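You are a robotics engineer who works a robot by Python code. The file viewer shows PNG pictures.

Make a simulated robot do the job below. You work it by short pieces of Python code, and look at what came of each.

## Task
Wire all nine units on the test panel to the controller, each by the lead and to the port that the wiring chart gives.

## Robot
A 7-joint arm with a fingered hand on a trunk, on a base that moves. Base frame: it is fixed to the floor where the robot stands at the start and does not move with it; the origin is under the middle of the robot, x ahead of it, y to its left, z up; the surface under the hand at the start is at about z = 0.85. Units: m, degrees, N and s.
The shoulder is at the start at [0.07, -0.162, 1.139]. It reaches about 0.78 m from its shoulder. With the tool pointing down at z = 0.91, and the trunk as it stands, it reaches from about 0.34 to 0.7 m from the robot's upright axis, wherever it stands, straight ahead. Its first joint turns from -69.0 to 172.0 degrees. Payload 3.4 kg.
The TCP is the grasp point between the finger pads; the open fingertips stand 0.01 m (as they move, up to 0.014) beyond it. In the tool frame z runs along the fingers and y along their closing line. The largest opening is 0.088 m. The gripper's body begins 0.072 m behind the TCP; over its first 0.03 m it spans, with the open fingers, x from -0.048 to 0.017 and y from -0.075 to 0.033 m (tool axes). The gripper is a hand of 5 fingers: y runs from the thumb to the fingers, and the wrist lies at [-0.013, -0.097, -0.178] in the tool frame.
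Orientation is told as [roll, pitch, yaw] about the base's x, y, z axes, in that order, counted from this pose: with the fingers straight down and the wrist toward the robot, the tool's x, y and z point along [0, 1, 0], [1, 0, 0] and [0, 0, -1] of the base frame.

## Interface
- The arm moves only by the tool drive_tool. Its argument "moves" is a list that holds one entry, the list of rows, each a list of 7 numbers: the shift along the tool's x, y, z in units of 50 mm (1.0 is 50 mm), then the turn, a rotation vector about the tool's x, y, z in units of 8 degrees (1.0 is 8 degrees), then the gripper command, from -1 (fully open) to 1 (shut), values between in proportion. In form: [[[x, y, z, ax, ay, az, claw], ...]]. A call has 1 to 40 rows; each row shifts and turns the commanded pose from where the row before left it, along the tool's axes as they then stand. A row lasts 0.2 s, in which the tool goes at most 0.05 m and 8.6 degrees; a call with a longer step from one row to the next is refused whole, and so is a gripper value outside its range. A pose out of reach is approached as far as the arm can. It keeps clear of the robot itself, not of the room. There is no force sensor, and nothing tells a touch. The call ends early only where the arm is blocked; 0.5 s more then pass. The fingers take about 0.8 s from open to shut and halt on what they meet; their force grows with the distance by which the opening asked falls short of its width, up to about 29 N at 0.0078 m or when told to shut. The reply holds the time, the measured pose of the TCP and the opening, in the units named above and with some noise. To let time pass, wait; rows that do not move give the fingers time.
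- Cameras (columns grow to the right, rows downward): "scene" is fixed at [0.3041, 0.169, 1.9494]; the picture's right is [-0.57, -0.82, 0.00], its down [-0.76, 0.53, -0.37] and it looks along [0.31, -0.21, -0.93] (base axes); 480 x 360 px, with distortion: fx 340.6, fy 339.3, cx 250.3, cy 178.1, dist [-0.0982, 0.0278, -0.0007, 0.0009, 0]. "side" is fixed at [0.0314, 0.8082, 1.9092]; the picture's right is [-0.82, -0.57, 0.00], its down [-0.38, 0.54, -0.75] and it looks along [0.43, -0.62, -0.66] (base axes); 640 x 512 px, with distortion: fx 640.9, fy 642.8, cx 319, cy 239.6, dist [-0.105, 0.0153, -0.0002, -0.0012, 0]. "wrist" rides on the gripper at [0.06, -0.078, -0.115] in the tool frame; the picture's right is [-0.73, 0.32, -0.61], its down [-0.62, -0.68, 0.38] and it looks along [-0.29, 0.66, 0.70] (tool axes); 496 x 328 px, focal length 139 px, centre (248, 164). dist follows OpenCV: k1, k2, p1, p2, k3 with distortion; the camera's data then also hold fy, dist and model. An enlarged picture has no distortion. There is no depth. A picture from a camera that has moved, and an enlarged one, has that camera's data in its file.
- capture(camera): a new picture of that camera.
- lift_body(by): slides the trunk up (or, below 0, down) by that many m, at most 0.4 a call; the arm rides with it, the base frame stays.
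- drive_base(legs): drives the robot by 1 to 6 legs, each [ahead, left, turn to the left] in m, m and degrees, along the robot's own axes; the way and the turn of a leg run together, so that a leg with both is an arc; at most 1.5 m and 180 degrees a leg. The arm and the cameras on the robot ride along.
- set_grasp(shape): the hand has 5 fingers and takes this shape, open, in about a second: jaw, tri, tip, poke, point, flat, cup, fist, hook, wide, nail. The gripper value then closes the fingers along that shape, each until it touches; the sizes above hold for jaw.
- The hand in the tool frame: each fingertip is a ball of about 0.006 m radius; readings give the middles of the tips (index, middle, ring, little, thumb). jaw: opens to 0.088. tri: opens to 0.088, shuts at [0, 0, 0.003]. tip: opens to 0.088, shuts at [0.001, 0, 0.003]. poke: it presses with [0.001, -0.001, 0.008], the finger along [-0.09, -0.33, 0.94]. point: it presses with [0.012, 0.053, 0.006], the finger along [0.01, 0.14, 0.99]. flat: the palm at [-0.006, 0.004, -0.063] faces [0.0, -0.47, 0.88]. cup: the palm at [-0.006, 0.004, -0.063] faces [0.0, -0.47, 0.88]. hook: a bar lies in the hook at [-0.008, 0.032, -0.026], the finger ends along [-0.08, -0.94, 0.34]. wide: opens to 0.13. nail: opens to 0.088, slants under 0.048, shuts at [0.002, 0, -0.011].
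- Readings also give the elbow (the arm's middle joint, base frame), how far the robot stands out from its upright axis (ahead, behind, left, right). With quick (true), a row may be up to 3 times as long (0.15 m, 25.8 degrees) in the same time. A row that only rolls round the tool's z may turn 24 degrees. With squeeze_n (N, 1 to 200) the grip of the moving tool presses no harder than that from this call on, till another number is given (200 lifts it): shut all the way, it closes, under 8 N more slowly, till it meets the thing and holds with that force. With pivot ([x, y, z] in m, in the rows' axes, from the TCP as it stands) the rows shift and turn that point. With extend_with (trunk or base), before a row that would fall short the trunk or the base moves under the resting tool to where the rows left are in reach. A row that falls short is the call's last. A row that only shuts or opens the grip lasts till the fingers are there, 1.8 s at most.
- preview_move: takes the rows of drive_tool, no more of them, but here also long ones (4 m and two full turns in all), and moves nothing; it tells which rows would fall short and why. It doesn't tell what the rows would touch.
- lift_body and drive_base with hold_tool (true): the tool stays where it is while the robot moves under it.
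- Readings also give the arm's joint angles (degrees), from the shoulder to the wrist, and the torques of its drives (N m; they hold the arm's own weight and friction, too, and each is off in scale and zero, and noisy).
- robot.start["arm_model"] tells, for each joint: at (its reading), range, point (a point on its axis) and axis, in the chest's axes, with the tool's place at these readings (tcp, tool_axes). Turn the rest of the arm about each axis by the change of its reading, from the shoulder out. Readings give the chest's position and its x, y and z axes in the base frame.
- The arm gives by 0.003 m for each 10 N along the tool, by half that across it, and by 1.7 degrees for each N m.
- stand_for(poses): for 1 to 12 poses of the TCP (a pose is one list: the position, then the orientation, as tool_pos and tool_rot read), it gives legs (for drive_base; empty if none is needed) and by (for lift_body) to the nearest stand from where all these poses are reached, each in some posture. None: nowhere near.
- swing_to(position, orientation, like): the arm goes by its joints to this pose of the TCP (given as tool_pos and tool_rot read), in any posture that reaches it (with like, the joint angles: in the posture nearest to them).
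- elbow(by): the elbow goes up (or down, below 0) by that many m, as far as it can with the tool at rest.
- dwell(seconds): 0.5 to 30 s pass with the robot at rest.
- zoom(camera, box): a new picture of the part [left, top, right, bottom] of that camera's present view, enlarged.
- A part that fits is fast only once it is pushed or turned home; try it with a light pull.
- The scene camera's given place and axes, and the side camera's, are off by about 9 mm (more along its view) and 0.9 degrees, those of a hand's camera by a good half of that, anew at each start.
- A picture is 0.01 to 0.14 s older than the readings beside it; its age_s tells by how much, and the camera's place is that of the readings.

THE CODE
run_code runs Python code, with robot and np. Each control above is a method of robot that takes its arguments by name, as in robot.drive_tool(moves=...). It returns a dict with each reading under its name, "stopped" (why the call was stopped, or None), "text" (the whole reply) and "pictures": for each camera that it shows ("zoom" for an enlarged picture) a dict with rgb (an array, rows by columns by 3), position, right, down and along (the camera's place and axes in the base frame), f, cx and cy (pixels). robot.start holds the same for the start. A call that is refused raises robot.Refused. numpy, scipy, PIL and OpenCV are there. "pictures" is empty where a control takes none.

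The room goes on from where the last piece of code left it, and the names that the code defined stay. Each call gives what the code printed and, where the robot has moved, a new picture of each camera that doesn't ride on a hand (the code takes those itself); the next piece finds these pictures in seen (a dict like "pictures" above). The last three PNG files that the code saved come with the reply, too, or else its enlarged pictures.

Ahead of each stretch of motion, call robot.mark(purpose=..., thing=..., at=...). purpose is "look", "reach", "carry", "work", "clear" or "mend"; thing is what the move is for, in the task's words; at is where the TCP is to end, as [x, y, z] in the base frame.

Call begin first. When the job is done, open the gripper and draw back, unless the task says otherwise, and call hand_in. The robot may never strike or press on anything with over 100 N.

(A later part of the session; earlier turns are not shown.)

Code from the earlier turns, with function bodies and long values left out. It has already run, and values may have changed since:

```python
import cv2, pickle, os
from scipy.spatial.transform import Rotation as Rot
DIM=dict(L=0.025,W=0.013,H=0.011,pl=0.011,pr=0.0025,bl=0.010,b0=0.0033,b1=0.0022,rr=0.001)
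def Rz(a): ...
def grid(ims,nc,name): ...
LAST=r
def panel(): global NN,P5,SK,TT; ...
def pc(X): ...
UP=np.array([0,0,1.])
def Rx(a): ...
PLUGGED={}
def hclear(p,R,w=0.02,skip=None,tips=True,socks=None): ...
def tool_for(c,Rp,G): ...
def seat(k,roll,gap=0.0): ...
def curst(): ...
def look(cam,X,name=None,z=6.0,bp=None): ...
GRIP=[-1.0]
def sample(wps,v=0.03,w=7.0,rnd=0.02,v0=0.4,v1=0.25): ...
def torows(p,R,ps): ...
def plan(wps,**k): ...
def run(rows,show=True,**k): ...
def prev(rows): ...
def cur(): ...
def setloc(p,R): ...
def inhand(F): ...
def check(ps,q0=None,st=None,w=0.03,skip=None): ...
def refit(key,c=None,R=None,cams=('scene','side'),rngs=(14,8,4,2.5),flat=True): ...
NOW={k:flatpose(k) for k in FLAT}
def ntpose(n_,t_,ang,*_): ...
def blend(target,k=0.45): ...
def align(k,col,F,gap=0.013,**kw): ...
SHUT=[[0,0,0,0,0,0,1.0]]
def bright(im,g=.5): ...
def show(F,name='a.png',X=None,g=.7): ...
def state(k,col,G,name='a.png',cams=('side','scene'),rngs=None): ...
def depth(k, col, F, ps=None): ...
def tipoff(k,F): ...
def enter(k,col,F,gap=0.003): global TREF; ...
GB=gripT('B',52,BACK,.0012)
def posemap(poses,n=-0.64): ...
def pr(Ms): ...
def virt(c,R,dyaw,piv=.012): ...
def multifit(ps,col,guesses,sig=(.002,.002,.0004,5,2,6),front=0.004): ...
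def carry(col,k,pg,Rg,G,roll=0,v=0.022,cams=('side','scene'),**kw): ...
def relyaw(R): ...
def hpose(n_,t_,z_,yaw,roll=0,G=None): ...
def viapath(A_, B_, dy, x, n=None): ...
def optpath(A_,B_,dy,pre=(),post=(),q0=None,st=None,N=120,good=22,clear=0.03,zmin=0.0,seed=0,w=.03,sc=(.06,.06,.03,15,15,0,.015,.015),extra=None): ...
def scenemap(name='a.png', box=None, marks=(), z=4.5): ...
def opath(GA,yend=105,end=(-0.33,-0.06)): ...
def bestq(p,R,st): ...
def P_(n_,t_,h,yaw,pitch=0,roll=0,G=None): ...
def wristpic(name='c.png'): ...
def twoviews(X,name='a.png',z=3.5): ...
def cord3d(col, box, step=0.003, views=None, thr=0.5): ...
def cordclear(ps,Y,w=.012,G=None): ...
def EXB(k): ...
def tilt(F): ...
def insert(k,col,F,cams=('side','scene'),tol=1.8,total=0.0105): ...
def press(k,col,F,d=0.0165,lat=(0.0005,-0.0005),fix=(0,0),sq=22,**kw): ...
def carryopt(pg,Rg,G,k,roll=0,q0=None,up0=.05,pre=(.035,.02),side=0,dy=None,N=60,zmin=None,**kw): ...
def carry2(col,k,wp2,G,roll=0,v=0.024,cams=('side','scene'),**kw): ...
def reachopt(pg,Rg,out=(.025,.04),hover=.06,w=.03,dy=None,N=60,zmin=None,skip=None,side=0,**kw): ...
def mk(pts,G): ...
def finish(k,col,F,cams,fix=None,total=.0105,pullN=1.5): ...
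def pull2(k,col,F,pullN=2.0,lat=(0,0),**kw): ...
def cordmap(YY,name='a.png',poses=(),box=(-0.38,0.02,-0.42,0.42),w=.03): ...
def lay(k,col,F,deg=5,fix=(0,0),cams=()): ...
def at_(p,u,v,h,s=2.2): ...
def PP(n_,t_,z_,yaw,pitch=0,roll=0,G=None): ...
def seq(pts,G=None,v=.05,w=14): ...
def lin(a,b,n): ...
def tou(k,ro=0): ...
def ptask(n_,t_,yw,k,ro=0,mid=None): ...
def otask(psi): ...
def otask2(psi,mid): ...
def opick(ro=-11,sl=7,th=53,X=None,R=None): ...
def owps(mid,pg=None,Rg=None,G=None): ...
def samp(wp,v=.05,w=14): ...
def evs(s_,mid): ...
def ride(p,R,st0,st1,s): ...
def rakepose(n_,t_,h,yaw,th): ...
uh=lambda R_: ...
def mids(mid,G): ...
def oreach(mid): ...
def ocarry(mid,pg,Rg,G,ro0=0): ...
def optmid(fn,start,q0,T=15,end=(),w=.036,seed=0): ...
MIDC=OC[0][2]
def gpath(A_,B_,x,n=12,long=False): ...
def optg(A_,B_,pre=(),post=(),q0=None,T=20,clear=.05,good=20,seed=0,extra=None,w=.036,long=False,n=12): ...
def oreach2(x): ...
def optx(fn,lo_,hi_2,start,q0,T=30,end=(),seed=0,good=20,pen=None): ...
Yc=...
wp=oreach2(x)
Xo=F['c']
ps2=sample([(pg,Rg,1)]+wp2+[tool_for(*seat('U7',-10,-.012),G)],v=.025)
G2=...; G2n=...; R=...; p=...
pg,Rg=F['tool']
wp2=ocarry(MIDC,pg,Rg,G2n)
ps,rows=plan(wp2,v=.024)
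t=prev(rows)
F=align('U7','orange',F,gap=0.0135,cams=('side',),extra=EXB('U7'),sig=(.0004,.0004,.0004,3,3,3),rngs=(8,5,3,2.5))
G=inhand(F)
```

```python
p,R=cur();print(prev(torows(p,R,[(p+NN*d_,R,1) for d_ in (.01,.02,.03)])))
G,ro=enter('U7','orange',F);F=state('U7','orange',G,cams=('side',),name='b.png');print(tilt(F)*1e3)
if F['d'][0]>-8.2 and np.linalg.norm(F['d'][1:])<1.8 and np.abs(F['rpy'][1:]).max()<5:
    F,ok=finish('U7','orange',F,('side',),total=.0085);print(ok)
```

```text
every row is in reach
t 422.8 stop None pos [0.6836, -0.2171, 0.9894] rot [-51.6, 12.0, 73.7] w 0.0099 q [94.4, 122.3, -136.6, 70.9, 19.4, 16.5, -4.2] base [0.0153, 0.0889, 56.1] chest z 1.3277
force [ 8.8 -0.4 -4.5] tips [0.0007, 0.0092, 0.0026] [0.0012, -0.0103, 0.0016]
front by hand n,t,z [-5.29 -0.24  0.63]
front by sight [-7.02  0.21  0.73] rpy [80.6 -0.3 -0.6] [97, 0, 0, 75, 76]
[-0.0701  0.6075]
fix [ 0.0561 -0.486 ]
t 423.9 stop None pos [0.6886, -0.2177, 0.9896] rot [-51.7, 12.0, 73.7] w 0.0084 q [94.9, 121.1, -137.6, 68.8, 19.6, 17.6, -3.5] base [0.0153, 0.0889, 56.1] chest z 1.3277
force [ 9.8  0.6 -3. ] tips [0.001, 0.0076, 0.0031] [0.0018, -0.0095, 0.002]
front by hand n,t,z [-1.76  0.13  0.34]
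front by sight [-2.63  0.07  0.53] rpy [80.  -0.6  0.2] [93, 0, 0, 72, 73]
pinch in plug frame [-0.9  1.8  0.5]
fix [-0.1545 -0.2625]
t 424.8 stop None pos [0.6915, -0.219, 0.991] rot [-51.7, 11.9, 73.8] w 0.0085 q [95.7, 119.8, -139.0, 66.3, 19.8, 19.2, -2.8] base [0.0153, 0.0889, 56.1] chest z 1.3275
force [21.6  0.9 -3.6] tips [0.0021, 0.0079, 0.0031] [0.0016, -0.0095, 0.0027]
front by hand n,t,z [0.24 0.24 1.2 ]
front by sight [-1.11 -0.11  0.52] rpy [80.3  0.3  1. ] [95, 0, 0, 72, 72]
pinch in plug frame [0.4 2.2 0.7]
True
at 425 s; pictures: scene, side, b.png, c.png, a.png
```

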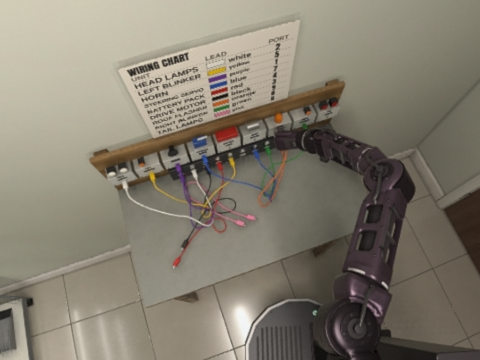

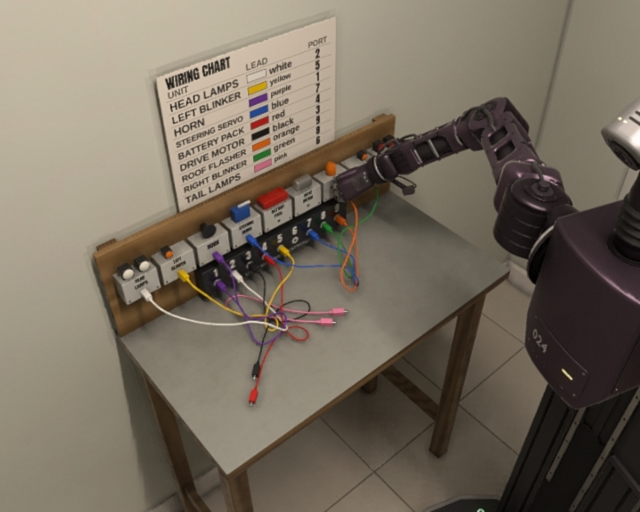

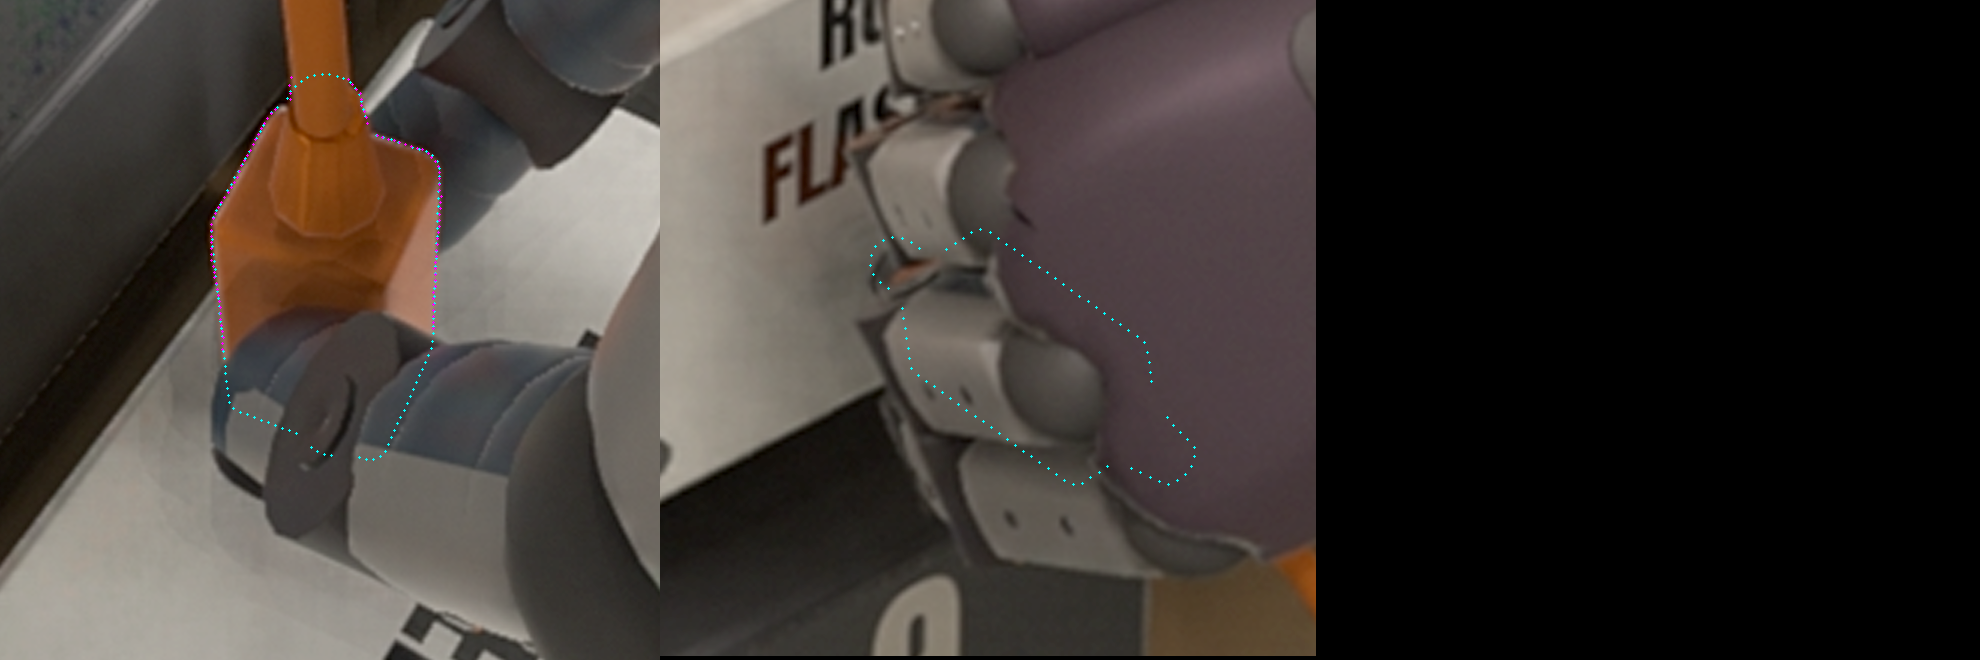

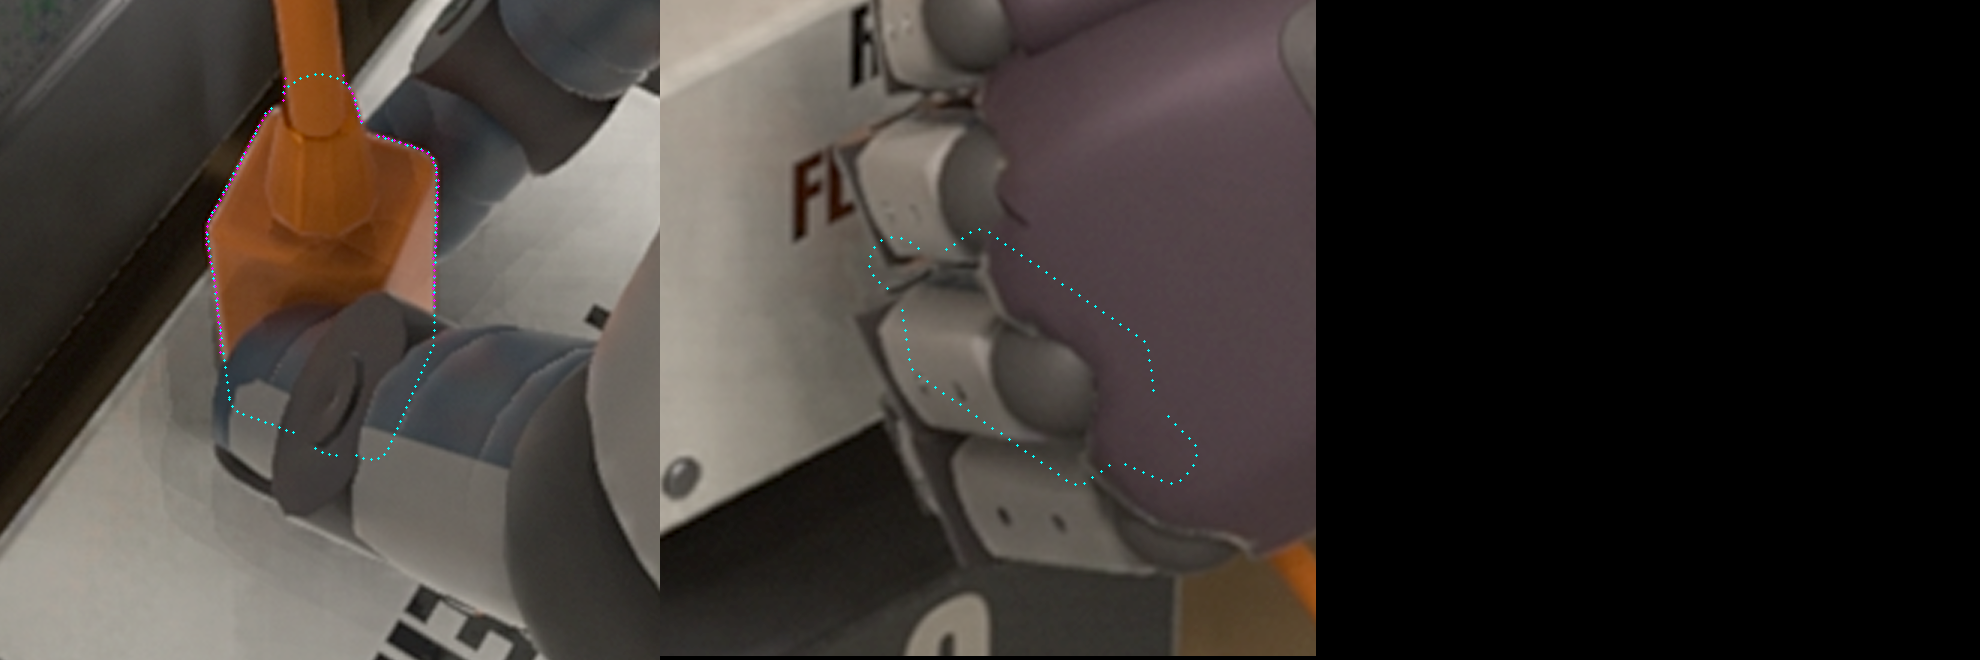

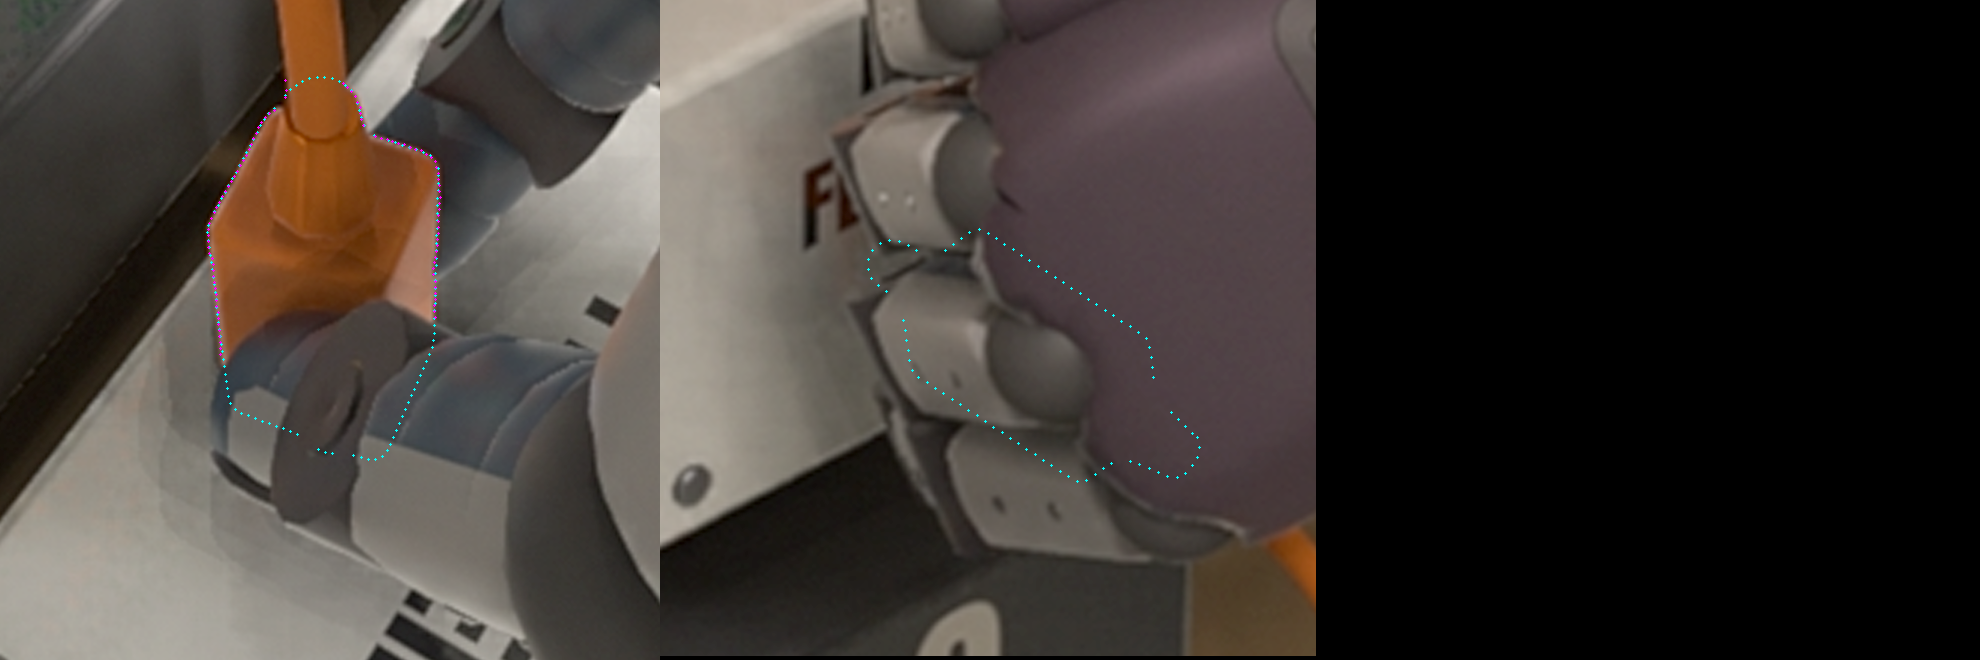

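```python
F=pull2('U7','orange',F,pullN=1.0,lat=(-.0005,.0003),cams=('side',),rngs=(8,5,2.5));depth('U7','orange',F)
PLUGGED['U7']='orange'
Xw=ntpose(-0.13,0.08,0)[0]+UP*.05;VV=[look('side',Xw,z=3.8),look('scene',Xw,z=4.2)]
YY={col:cord3d(col,(-0.26,-0.04,-0.1,0.24,0.853,0.99),views=VV,step=.002) for col in ('blue','orange','green')}
cordmap(YY,'b.png',[tool_for(*seat('P6',-10),GB)],box=(-0.30,0.0,-0.15,0.3),w=.012)
twoviews(ntpose(-0.13,0.08,0)[0]+UP*.04,'c.png',z=3.8)
for ro in (0,-10,-20,-30,-40):
    P=[(*tool_for(*seat('P6',ro,g_),GB),0) for g_ in (0,.019)];print(ro,{k_:cordclear(P,YY[k_],.012)[:2] for k_ in YY},np.round(hclear(*P[0][:2],.024),4),bestq(*P[0][:2],curst()))
```

```text
t 425.9 stop None pos [0.6887, -0.2185, 0.9892] rot [-51.7, 11.9, 73.6] w 0.0077 q [94.9, 121.8, -137.1, 69.8, 19.4, 17.0, -4.1] base [0.0156, 0.0888, 56.1] chest z 1.3269
pull force [ 0.3 -0.2 -4.5]
front by hand n,t,z [-0.51  1.    1.64]
front by sight [-1.44 -0.15  0.27] rpy [79.1 -0.7  1.4] [87, 0, 0, 68, 68]
on-axis fit: front [-1.09 -0.22  0.22] rpy [79.5 -1.   0.9]
0 {'blue': (np.float64(0.0029), 7), 'orange': (np.float64(-0.0292), 19), 'green': (np.float64(-0.0309), 19)} [0.0078 6.    ] (45, [-21, 35, 54, 60, -88, 36, 49])
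-10 {'blue': (np.float64(0.0054), 7), 'orange': (np.float64(-0.0161), 19), 'green': (np.float64(-0.0236), 19)} [0.0073 2.    ] (47, [-1, 85, -76, 66, -74, -34, 124])
-20 {'blue': (np.float64(0.0018), 4), 'orange': (np.float64(-0.0113), 23), 'green': (np.float64(-0.019), 19)} [0.0019 2.    ] (56, [16, 87, -89, 70, -60, -25, 104])
-30 {'blue': (np.float64(-0.0055), 4), 'orange': (np.float64(-0.009), 22), 'green': (np.float64(-0.0117), 19)} [-0.0027 10.    ] (60, [2, 87, -69, 72, -29, -18, 64])
-40 {'blue': (np.float64(-0.0099), 4), 'orange': (np.float64(-0.0181), 22), 'green': (np.float64(-0.0034), 23)} [-0.0083 10.    ] (61, [-2, 85, -58, 73, 10, -20, 16])
at 426 s; pictures: scene, side, a.png, b.png, c.png
```

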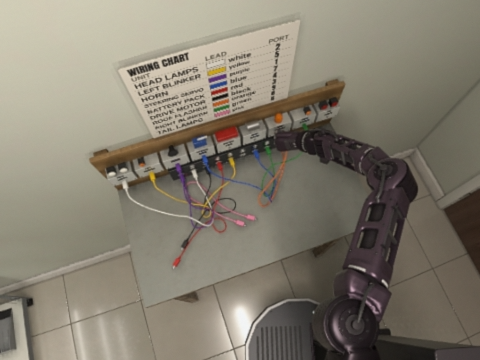

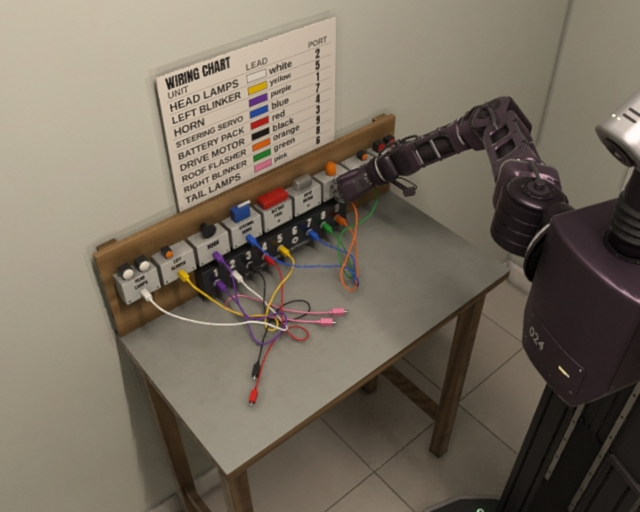

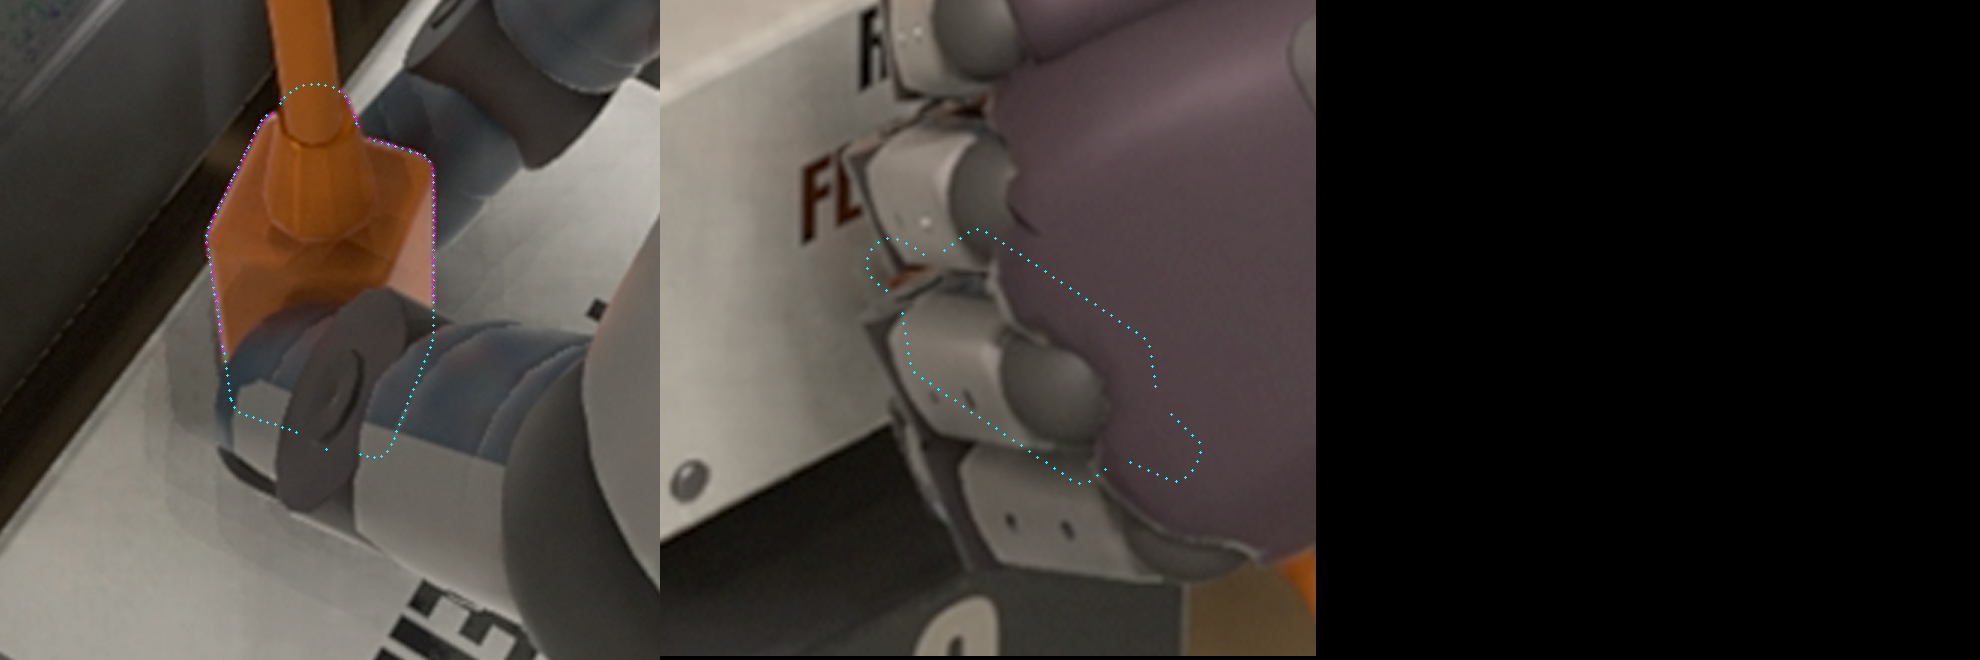

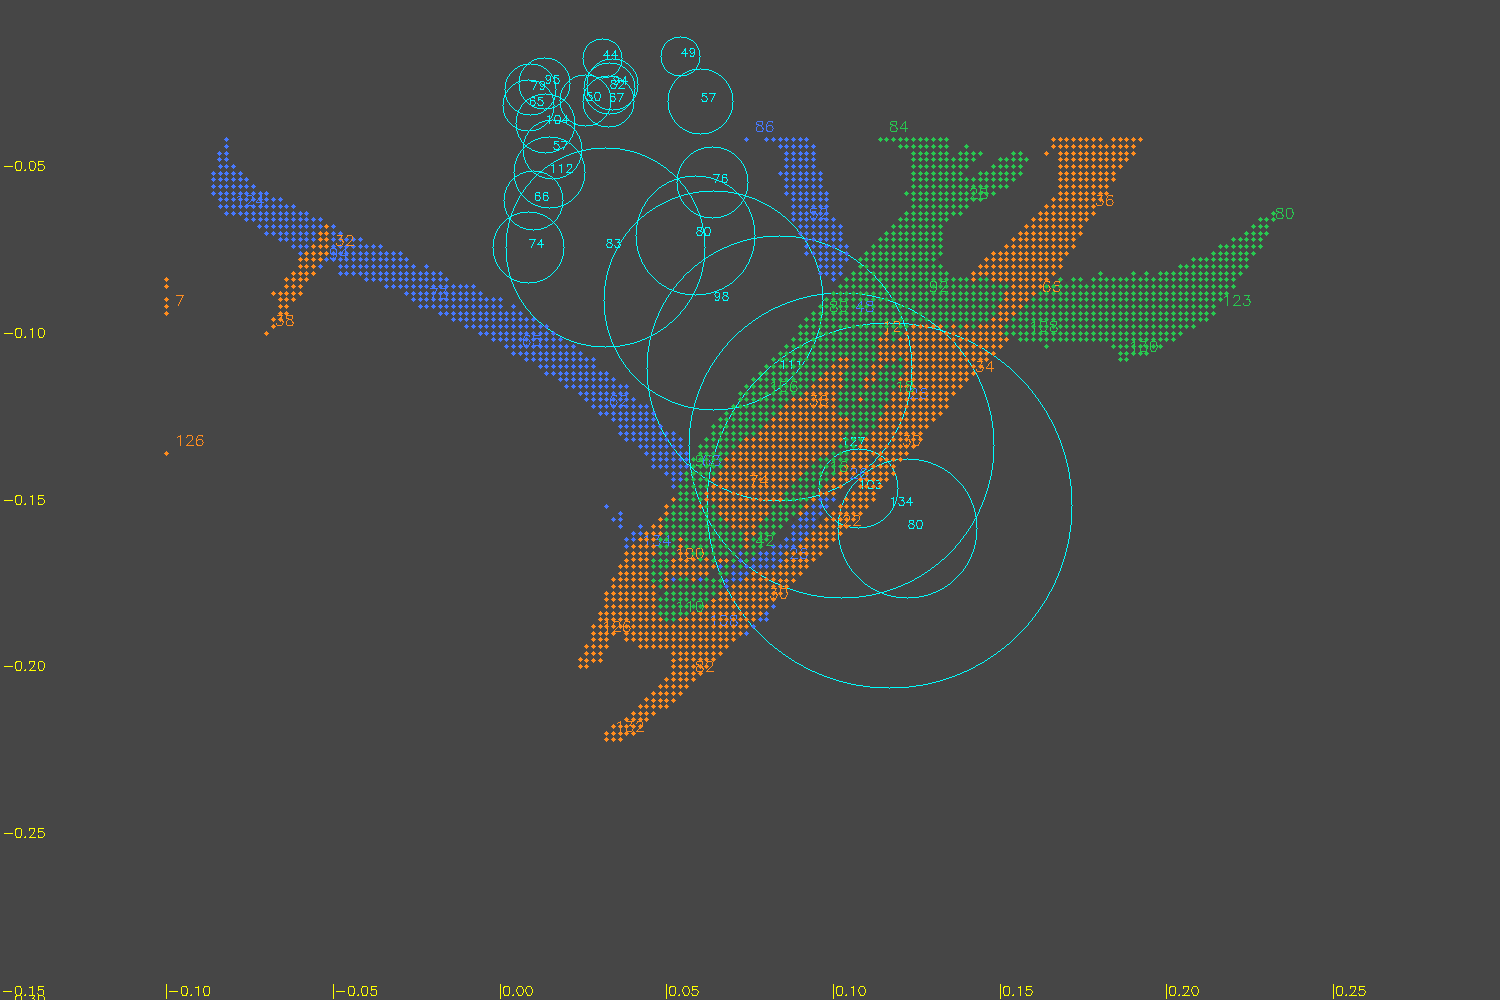

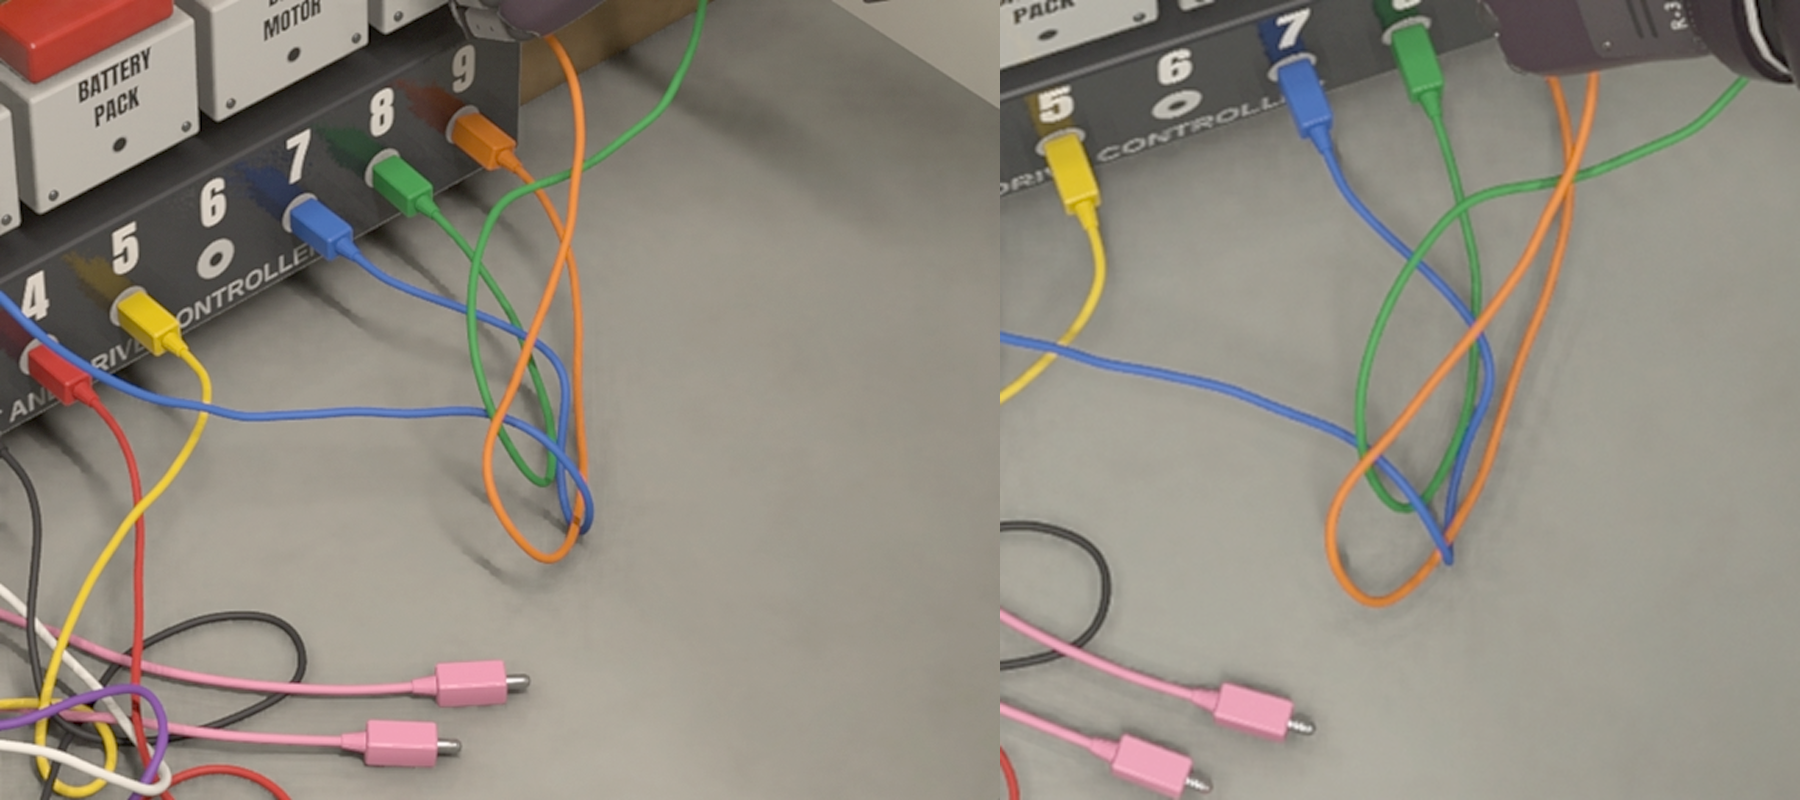

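```python
import inspect
from PIL import Image
s1=robot.capture(camera='scene')['pictures']['scene'];s2=robot.capture(camera='side')['pictures']['side']
Image.fromarray(s1['rgb']).resize((960,720),Image.LANCZOS).save('a.png');Image.fromarray(s2['rgb']).resize((1280,1024),Image.LANCZOS).save('b.png')
```

```text
at 426 s; pictures: a.png, b.png
```

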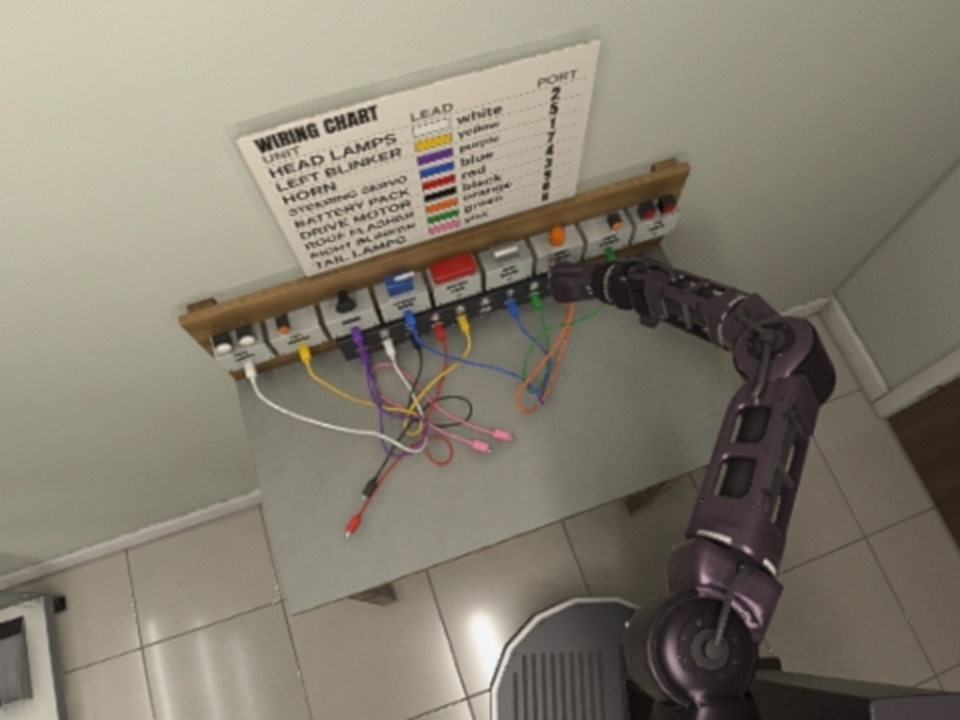

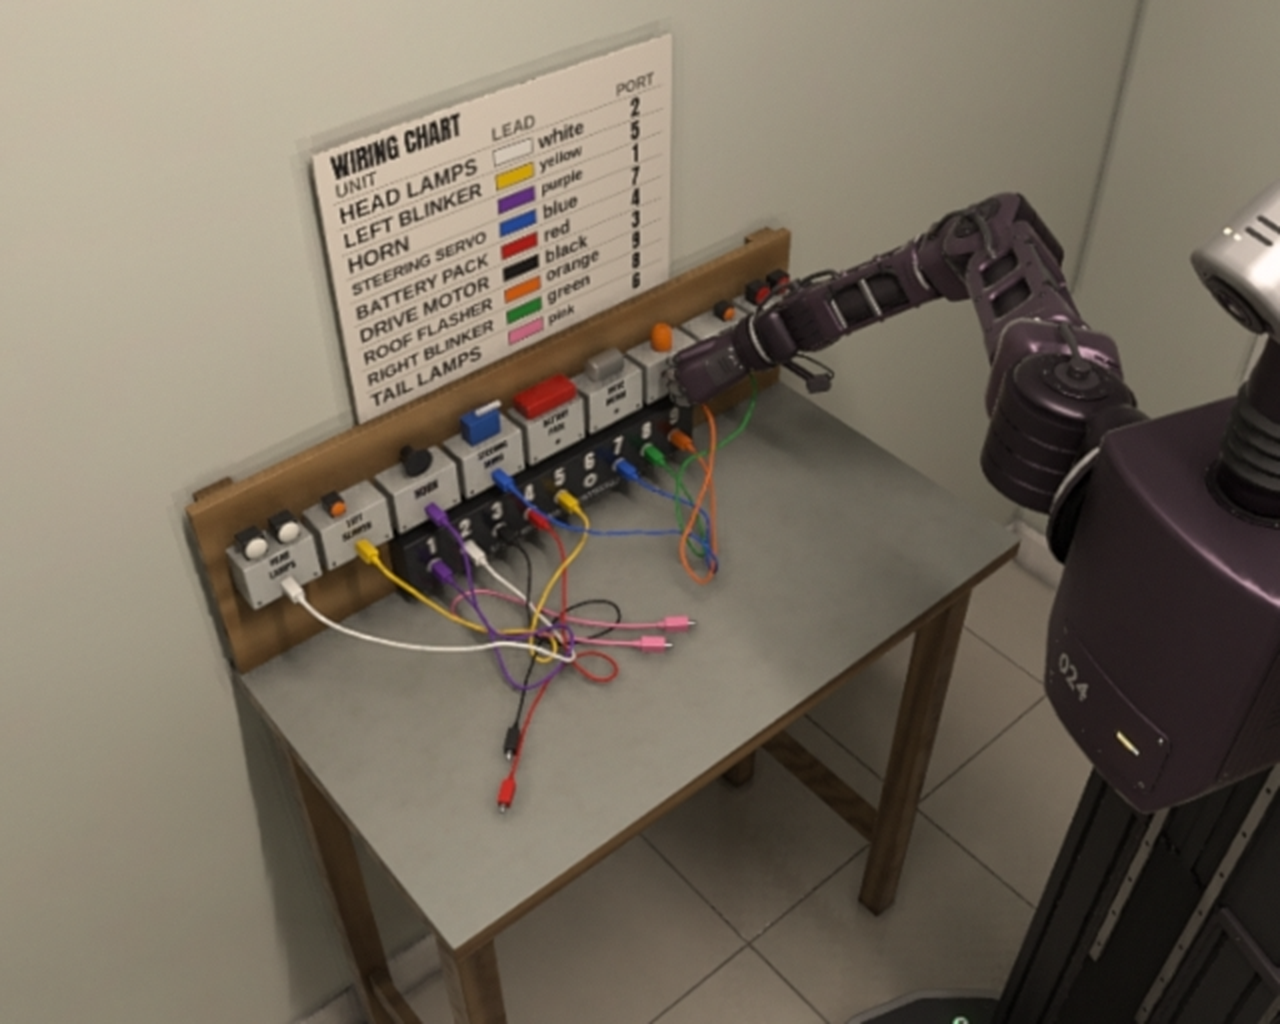

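```python
print(NOW.keys())
ims=[]
for key in [('pink',0),('pink',1),('red',1),('black',1)]:
    ims+=refit(key,*NOW[key])
grid(ims,4,'a.png')
scenemap('b.png',(-0.33,0.0,-0.32,0.2))
twoviews(ntpose(-.15,-.12,0)[0],'c.png',z=4.5)
```

```text
dict_keys([('red', 0), ('red', 1), ('black', 0), ('black', 1), ('yellow', 0), ('yellow', 1), ('pink', 0), ('pink', 1), ('green', 0), ('green', 1), ('orange', 0), ('orange', 1), ('white', 0), ('white', 1), ('purple', 0), ('purple', 1), ('blue', 0), ('blue', 1), ('orange', 'f'), ('green', 'f'), ('blue', 'f'), ('white', 'f'), ('yellow', 'v'), ('pink', 'v'), ('purple', 'e')])
('pink', 0) n,t,z [-0.2072 -0.0015  0.8588] rpy [  -0.2    0.6 -141.1] rel yaw -126 moved 0.4 [90, 141]
('pink', 1) n,t,z [-0.2134 -0.0411  0.8596] rpy [  -0.3    3.3 -145.4] rel yaw -130 moved 0.2 [89, 145]
('red', 1) n,t,z [-0.2675 -0.2747  0.8585] rpy [ -0.9  -0.7 115.9] rel yaw 131 moved 0.1 [93, 131]
('black', 1) n,t,z [-0.2201 -0.2334  0.8592] rpy [  2.1   2.1 117.6] rel yaw 133 moved 0.2 [96, 134]
at 426 s; pictures: a.png, b.png, c.png
```

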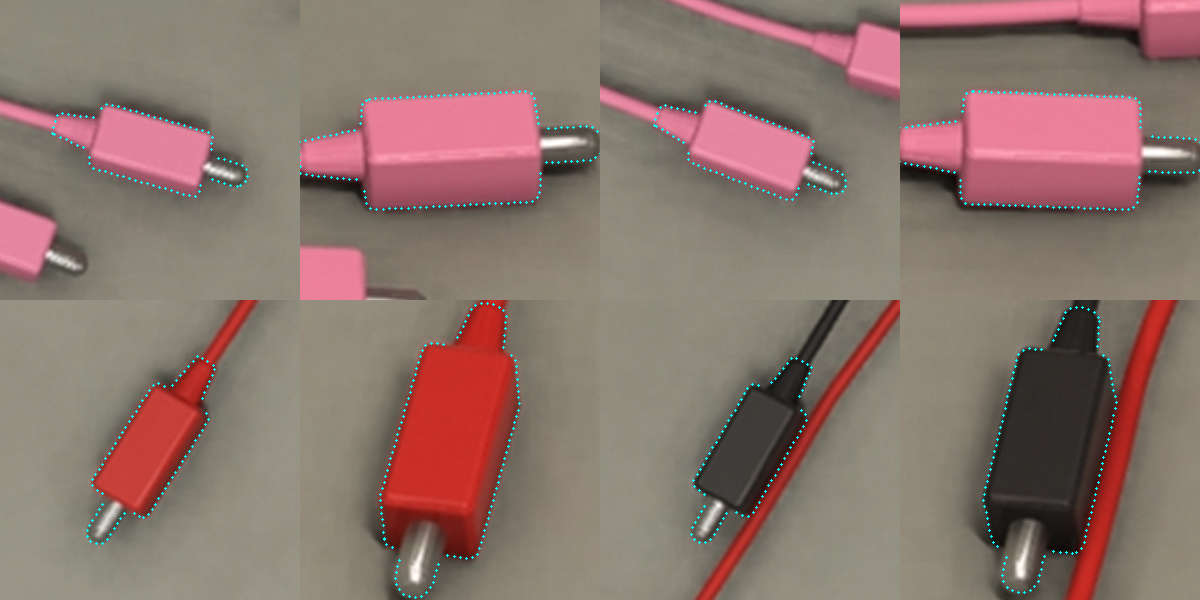

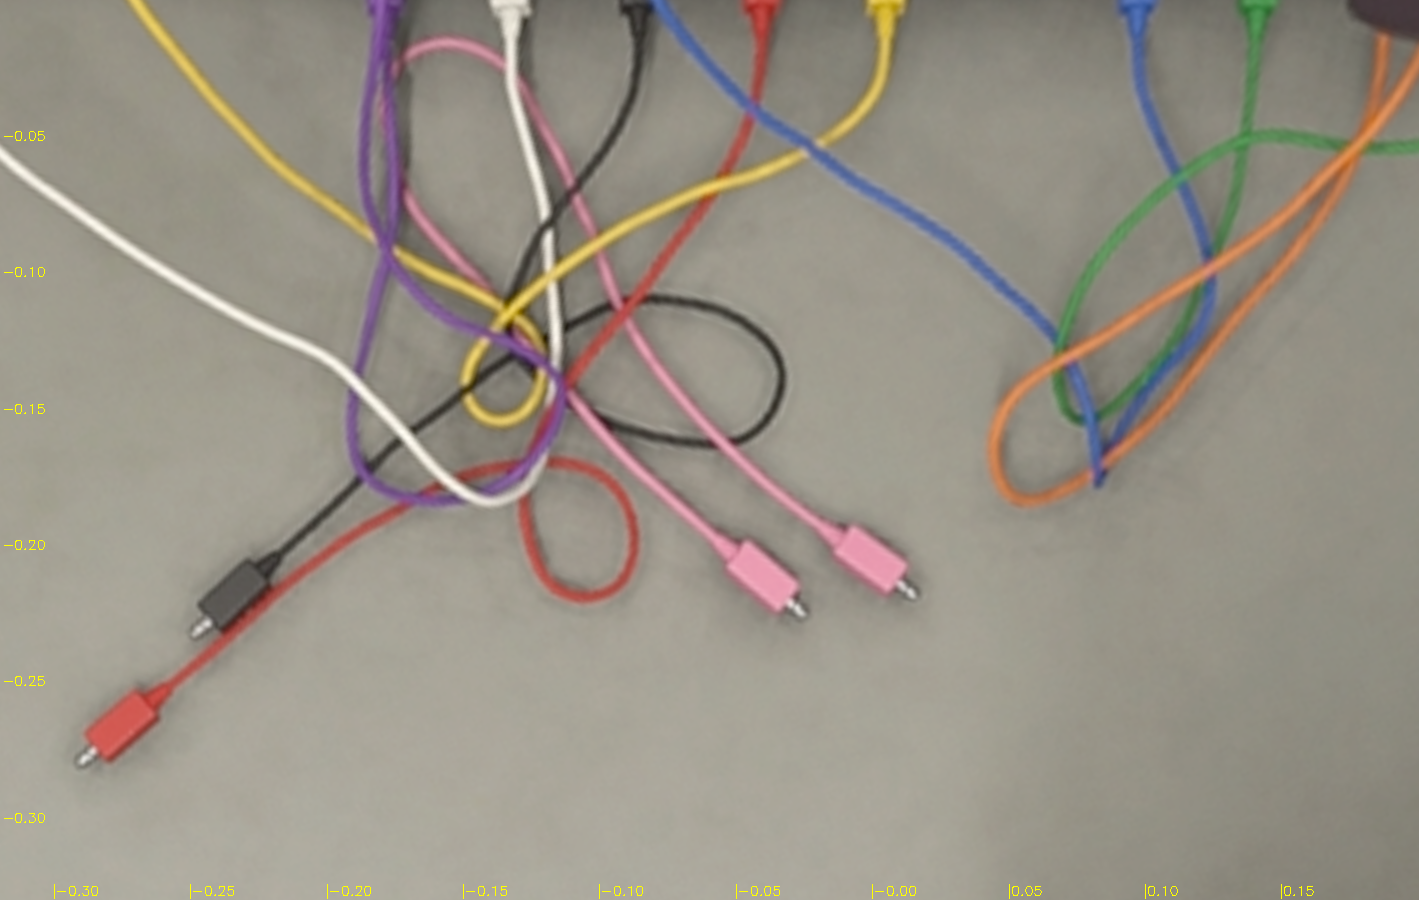

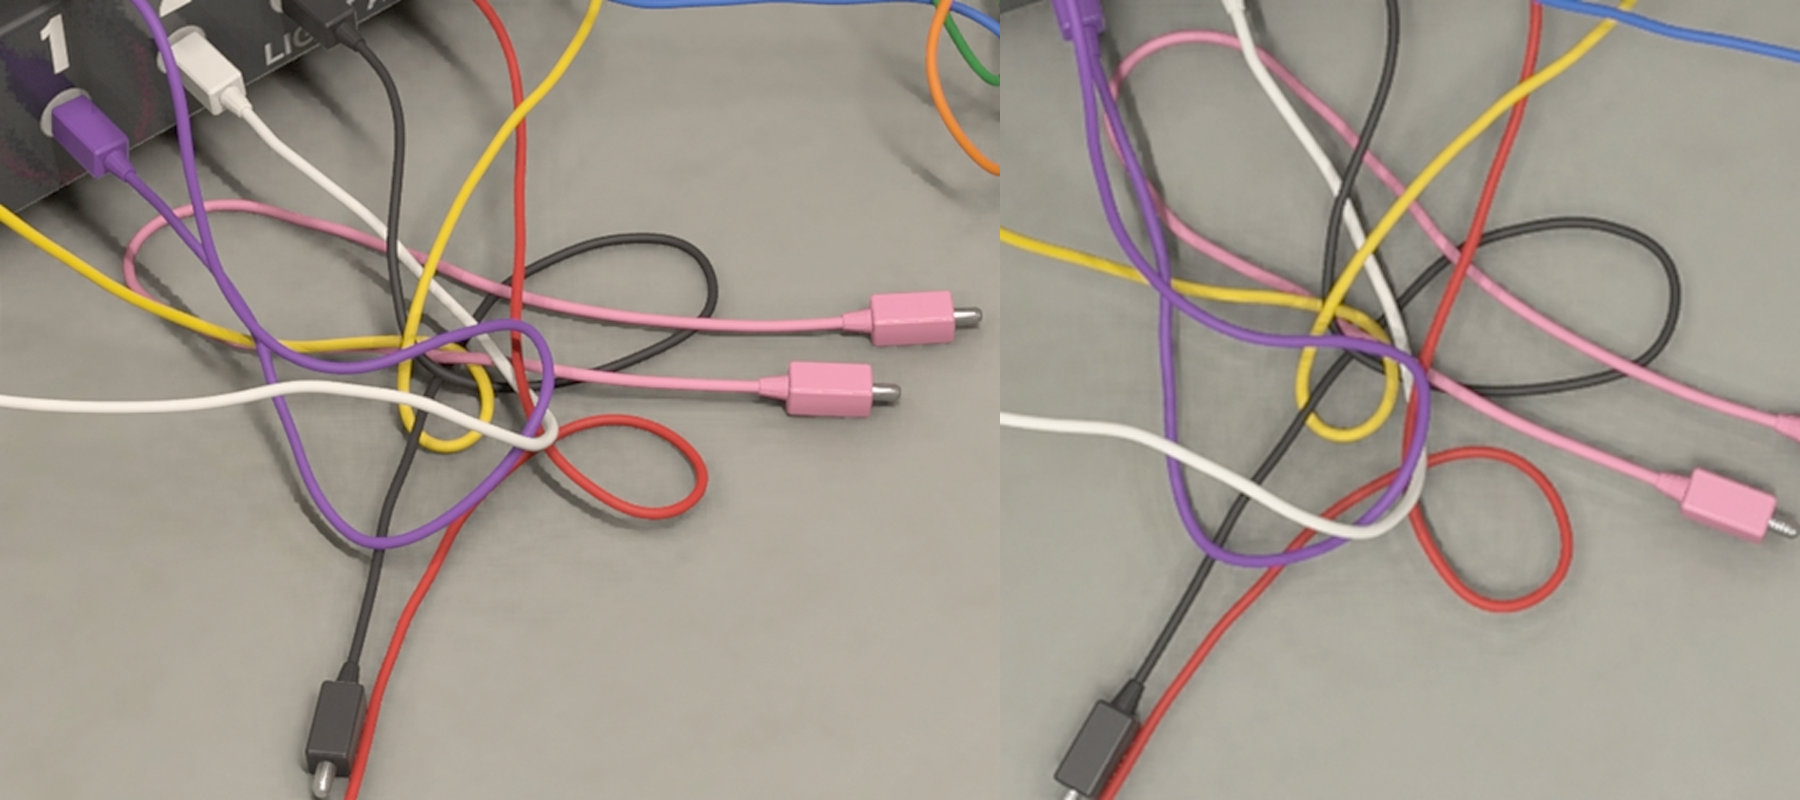

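```python
import time,shutil
print(shutil.which('gcc'), shutil.which('cc'))
X=ntpose(-.135,-.125,0)[0]
a=look('side',X,z=12);b=look('scene',X,z=14)
Image.fromarray(bright(cv2.resize(a['rgb'],None,fx=2,fy=2,interpolation=cv2.INTER_CUBIC),.6)).save('a.png');Image.fromarray(bright(cv2.resize(b['rgb'],None,fx=2.4,fy=2.4,interpolation=cv2.INTER_CUBIC),.6)).save('b.png')
print(DIM)
```

```text
None None
{'L': 0.0257, 'W': 0.0128, 'H': 0.0117, 'pl': 0.0098, 'pr': 0.0025, 'bl': 0.0093, 'b0': 0.0038, 'b1': 0.0024, 'rr': 0.0014}
at 426 s; pictures: a.png, b.png
```

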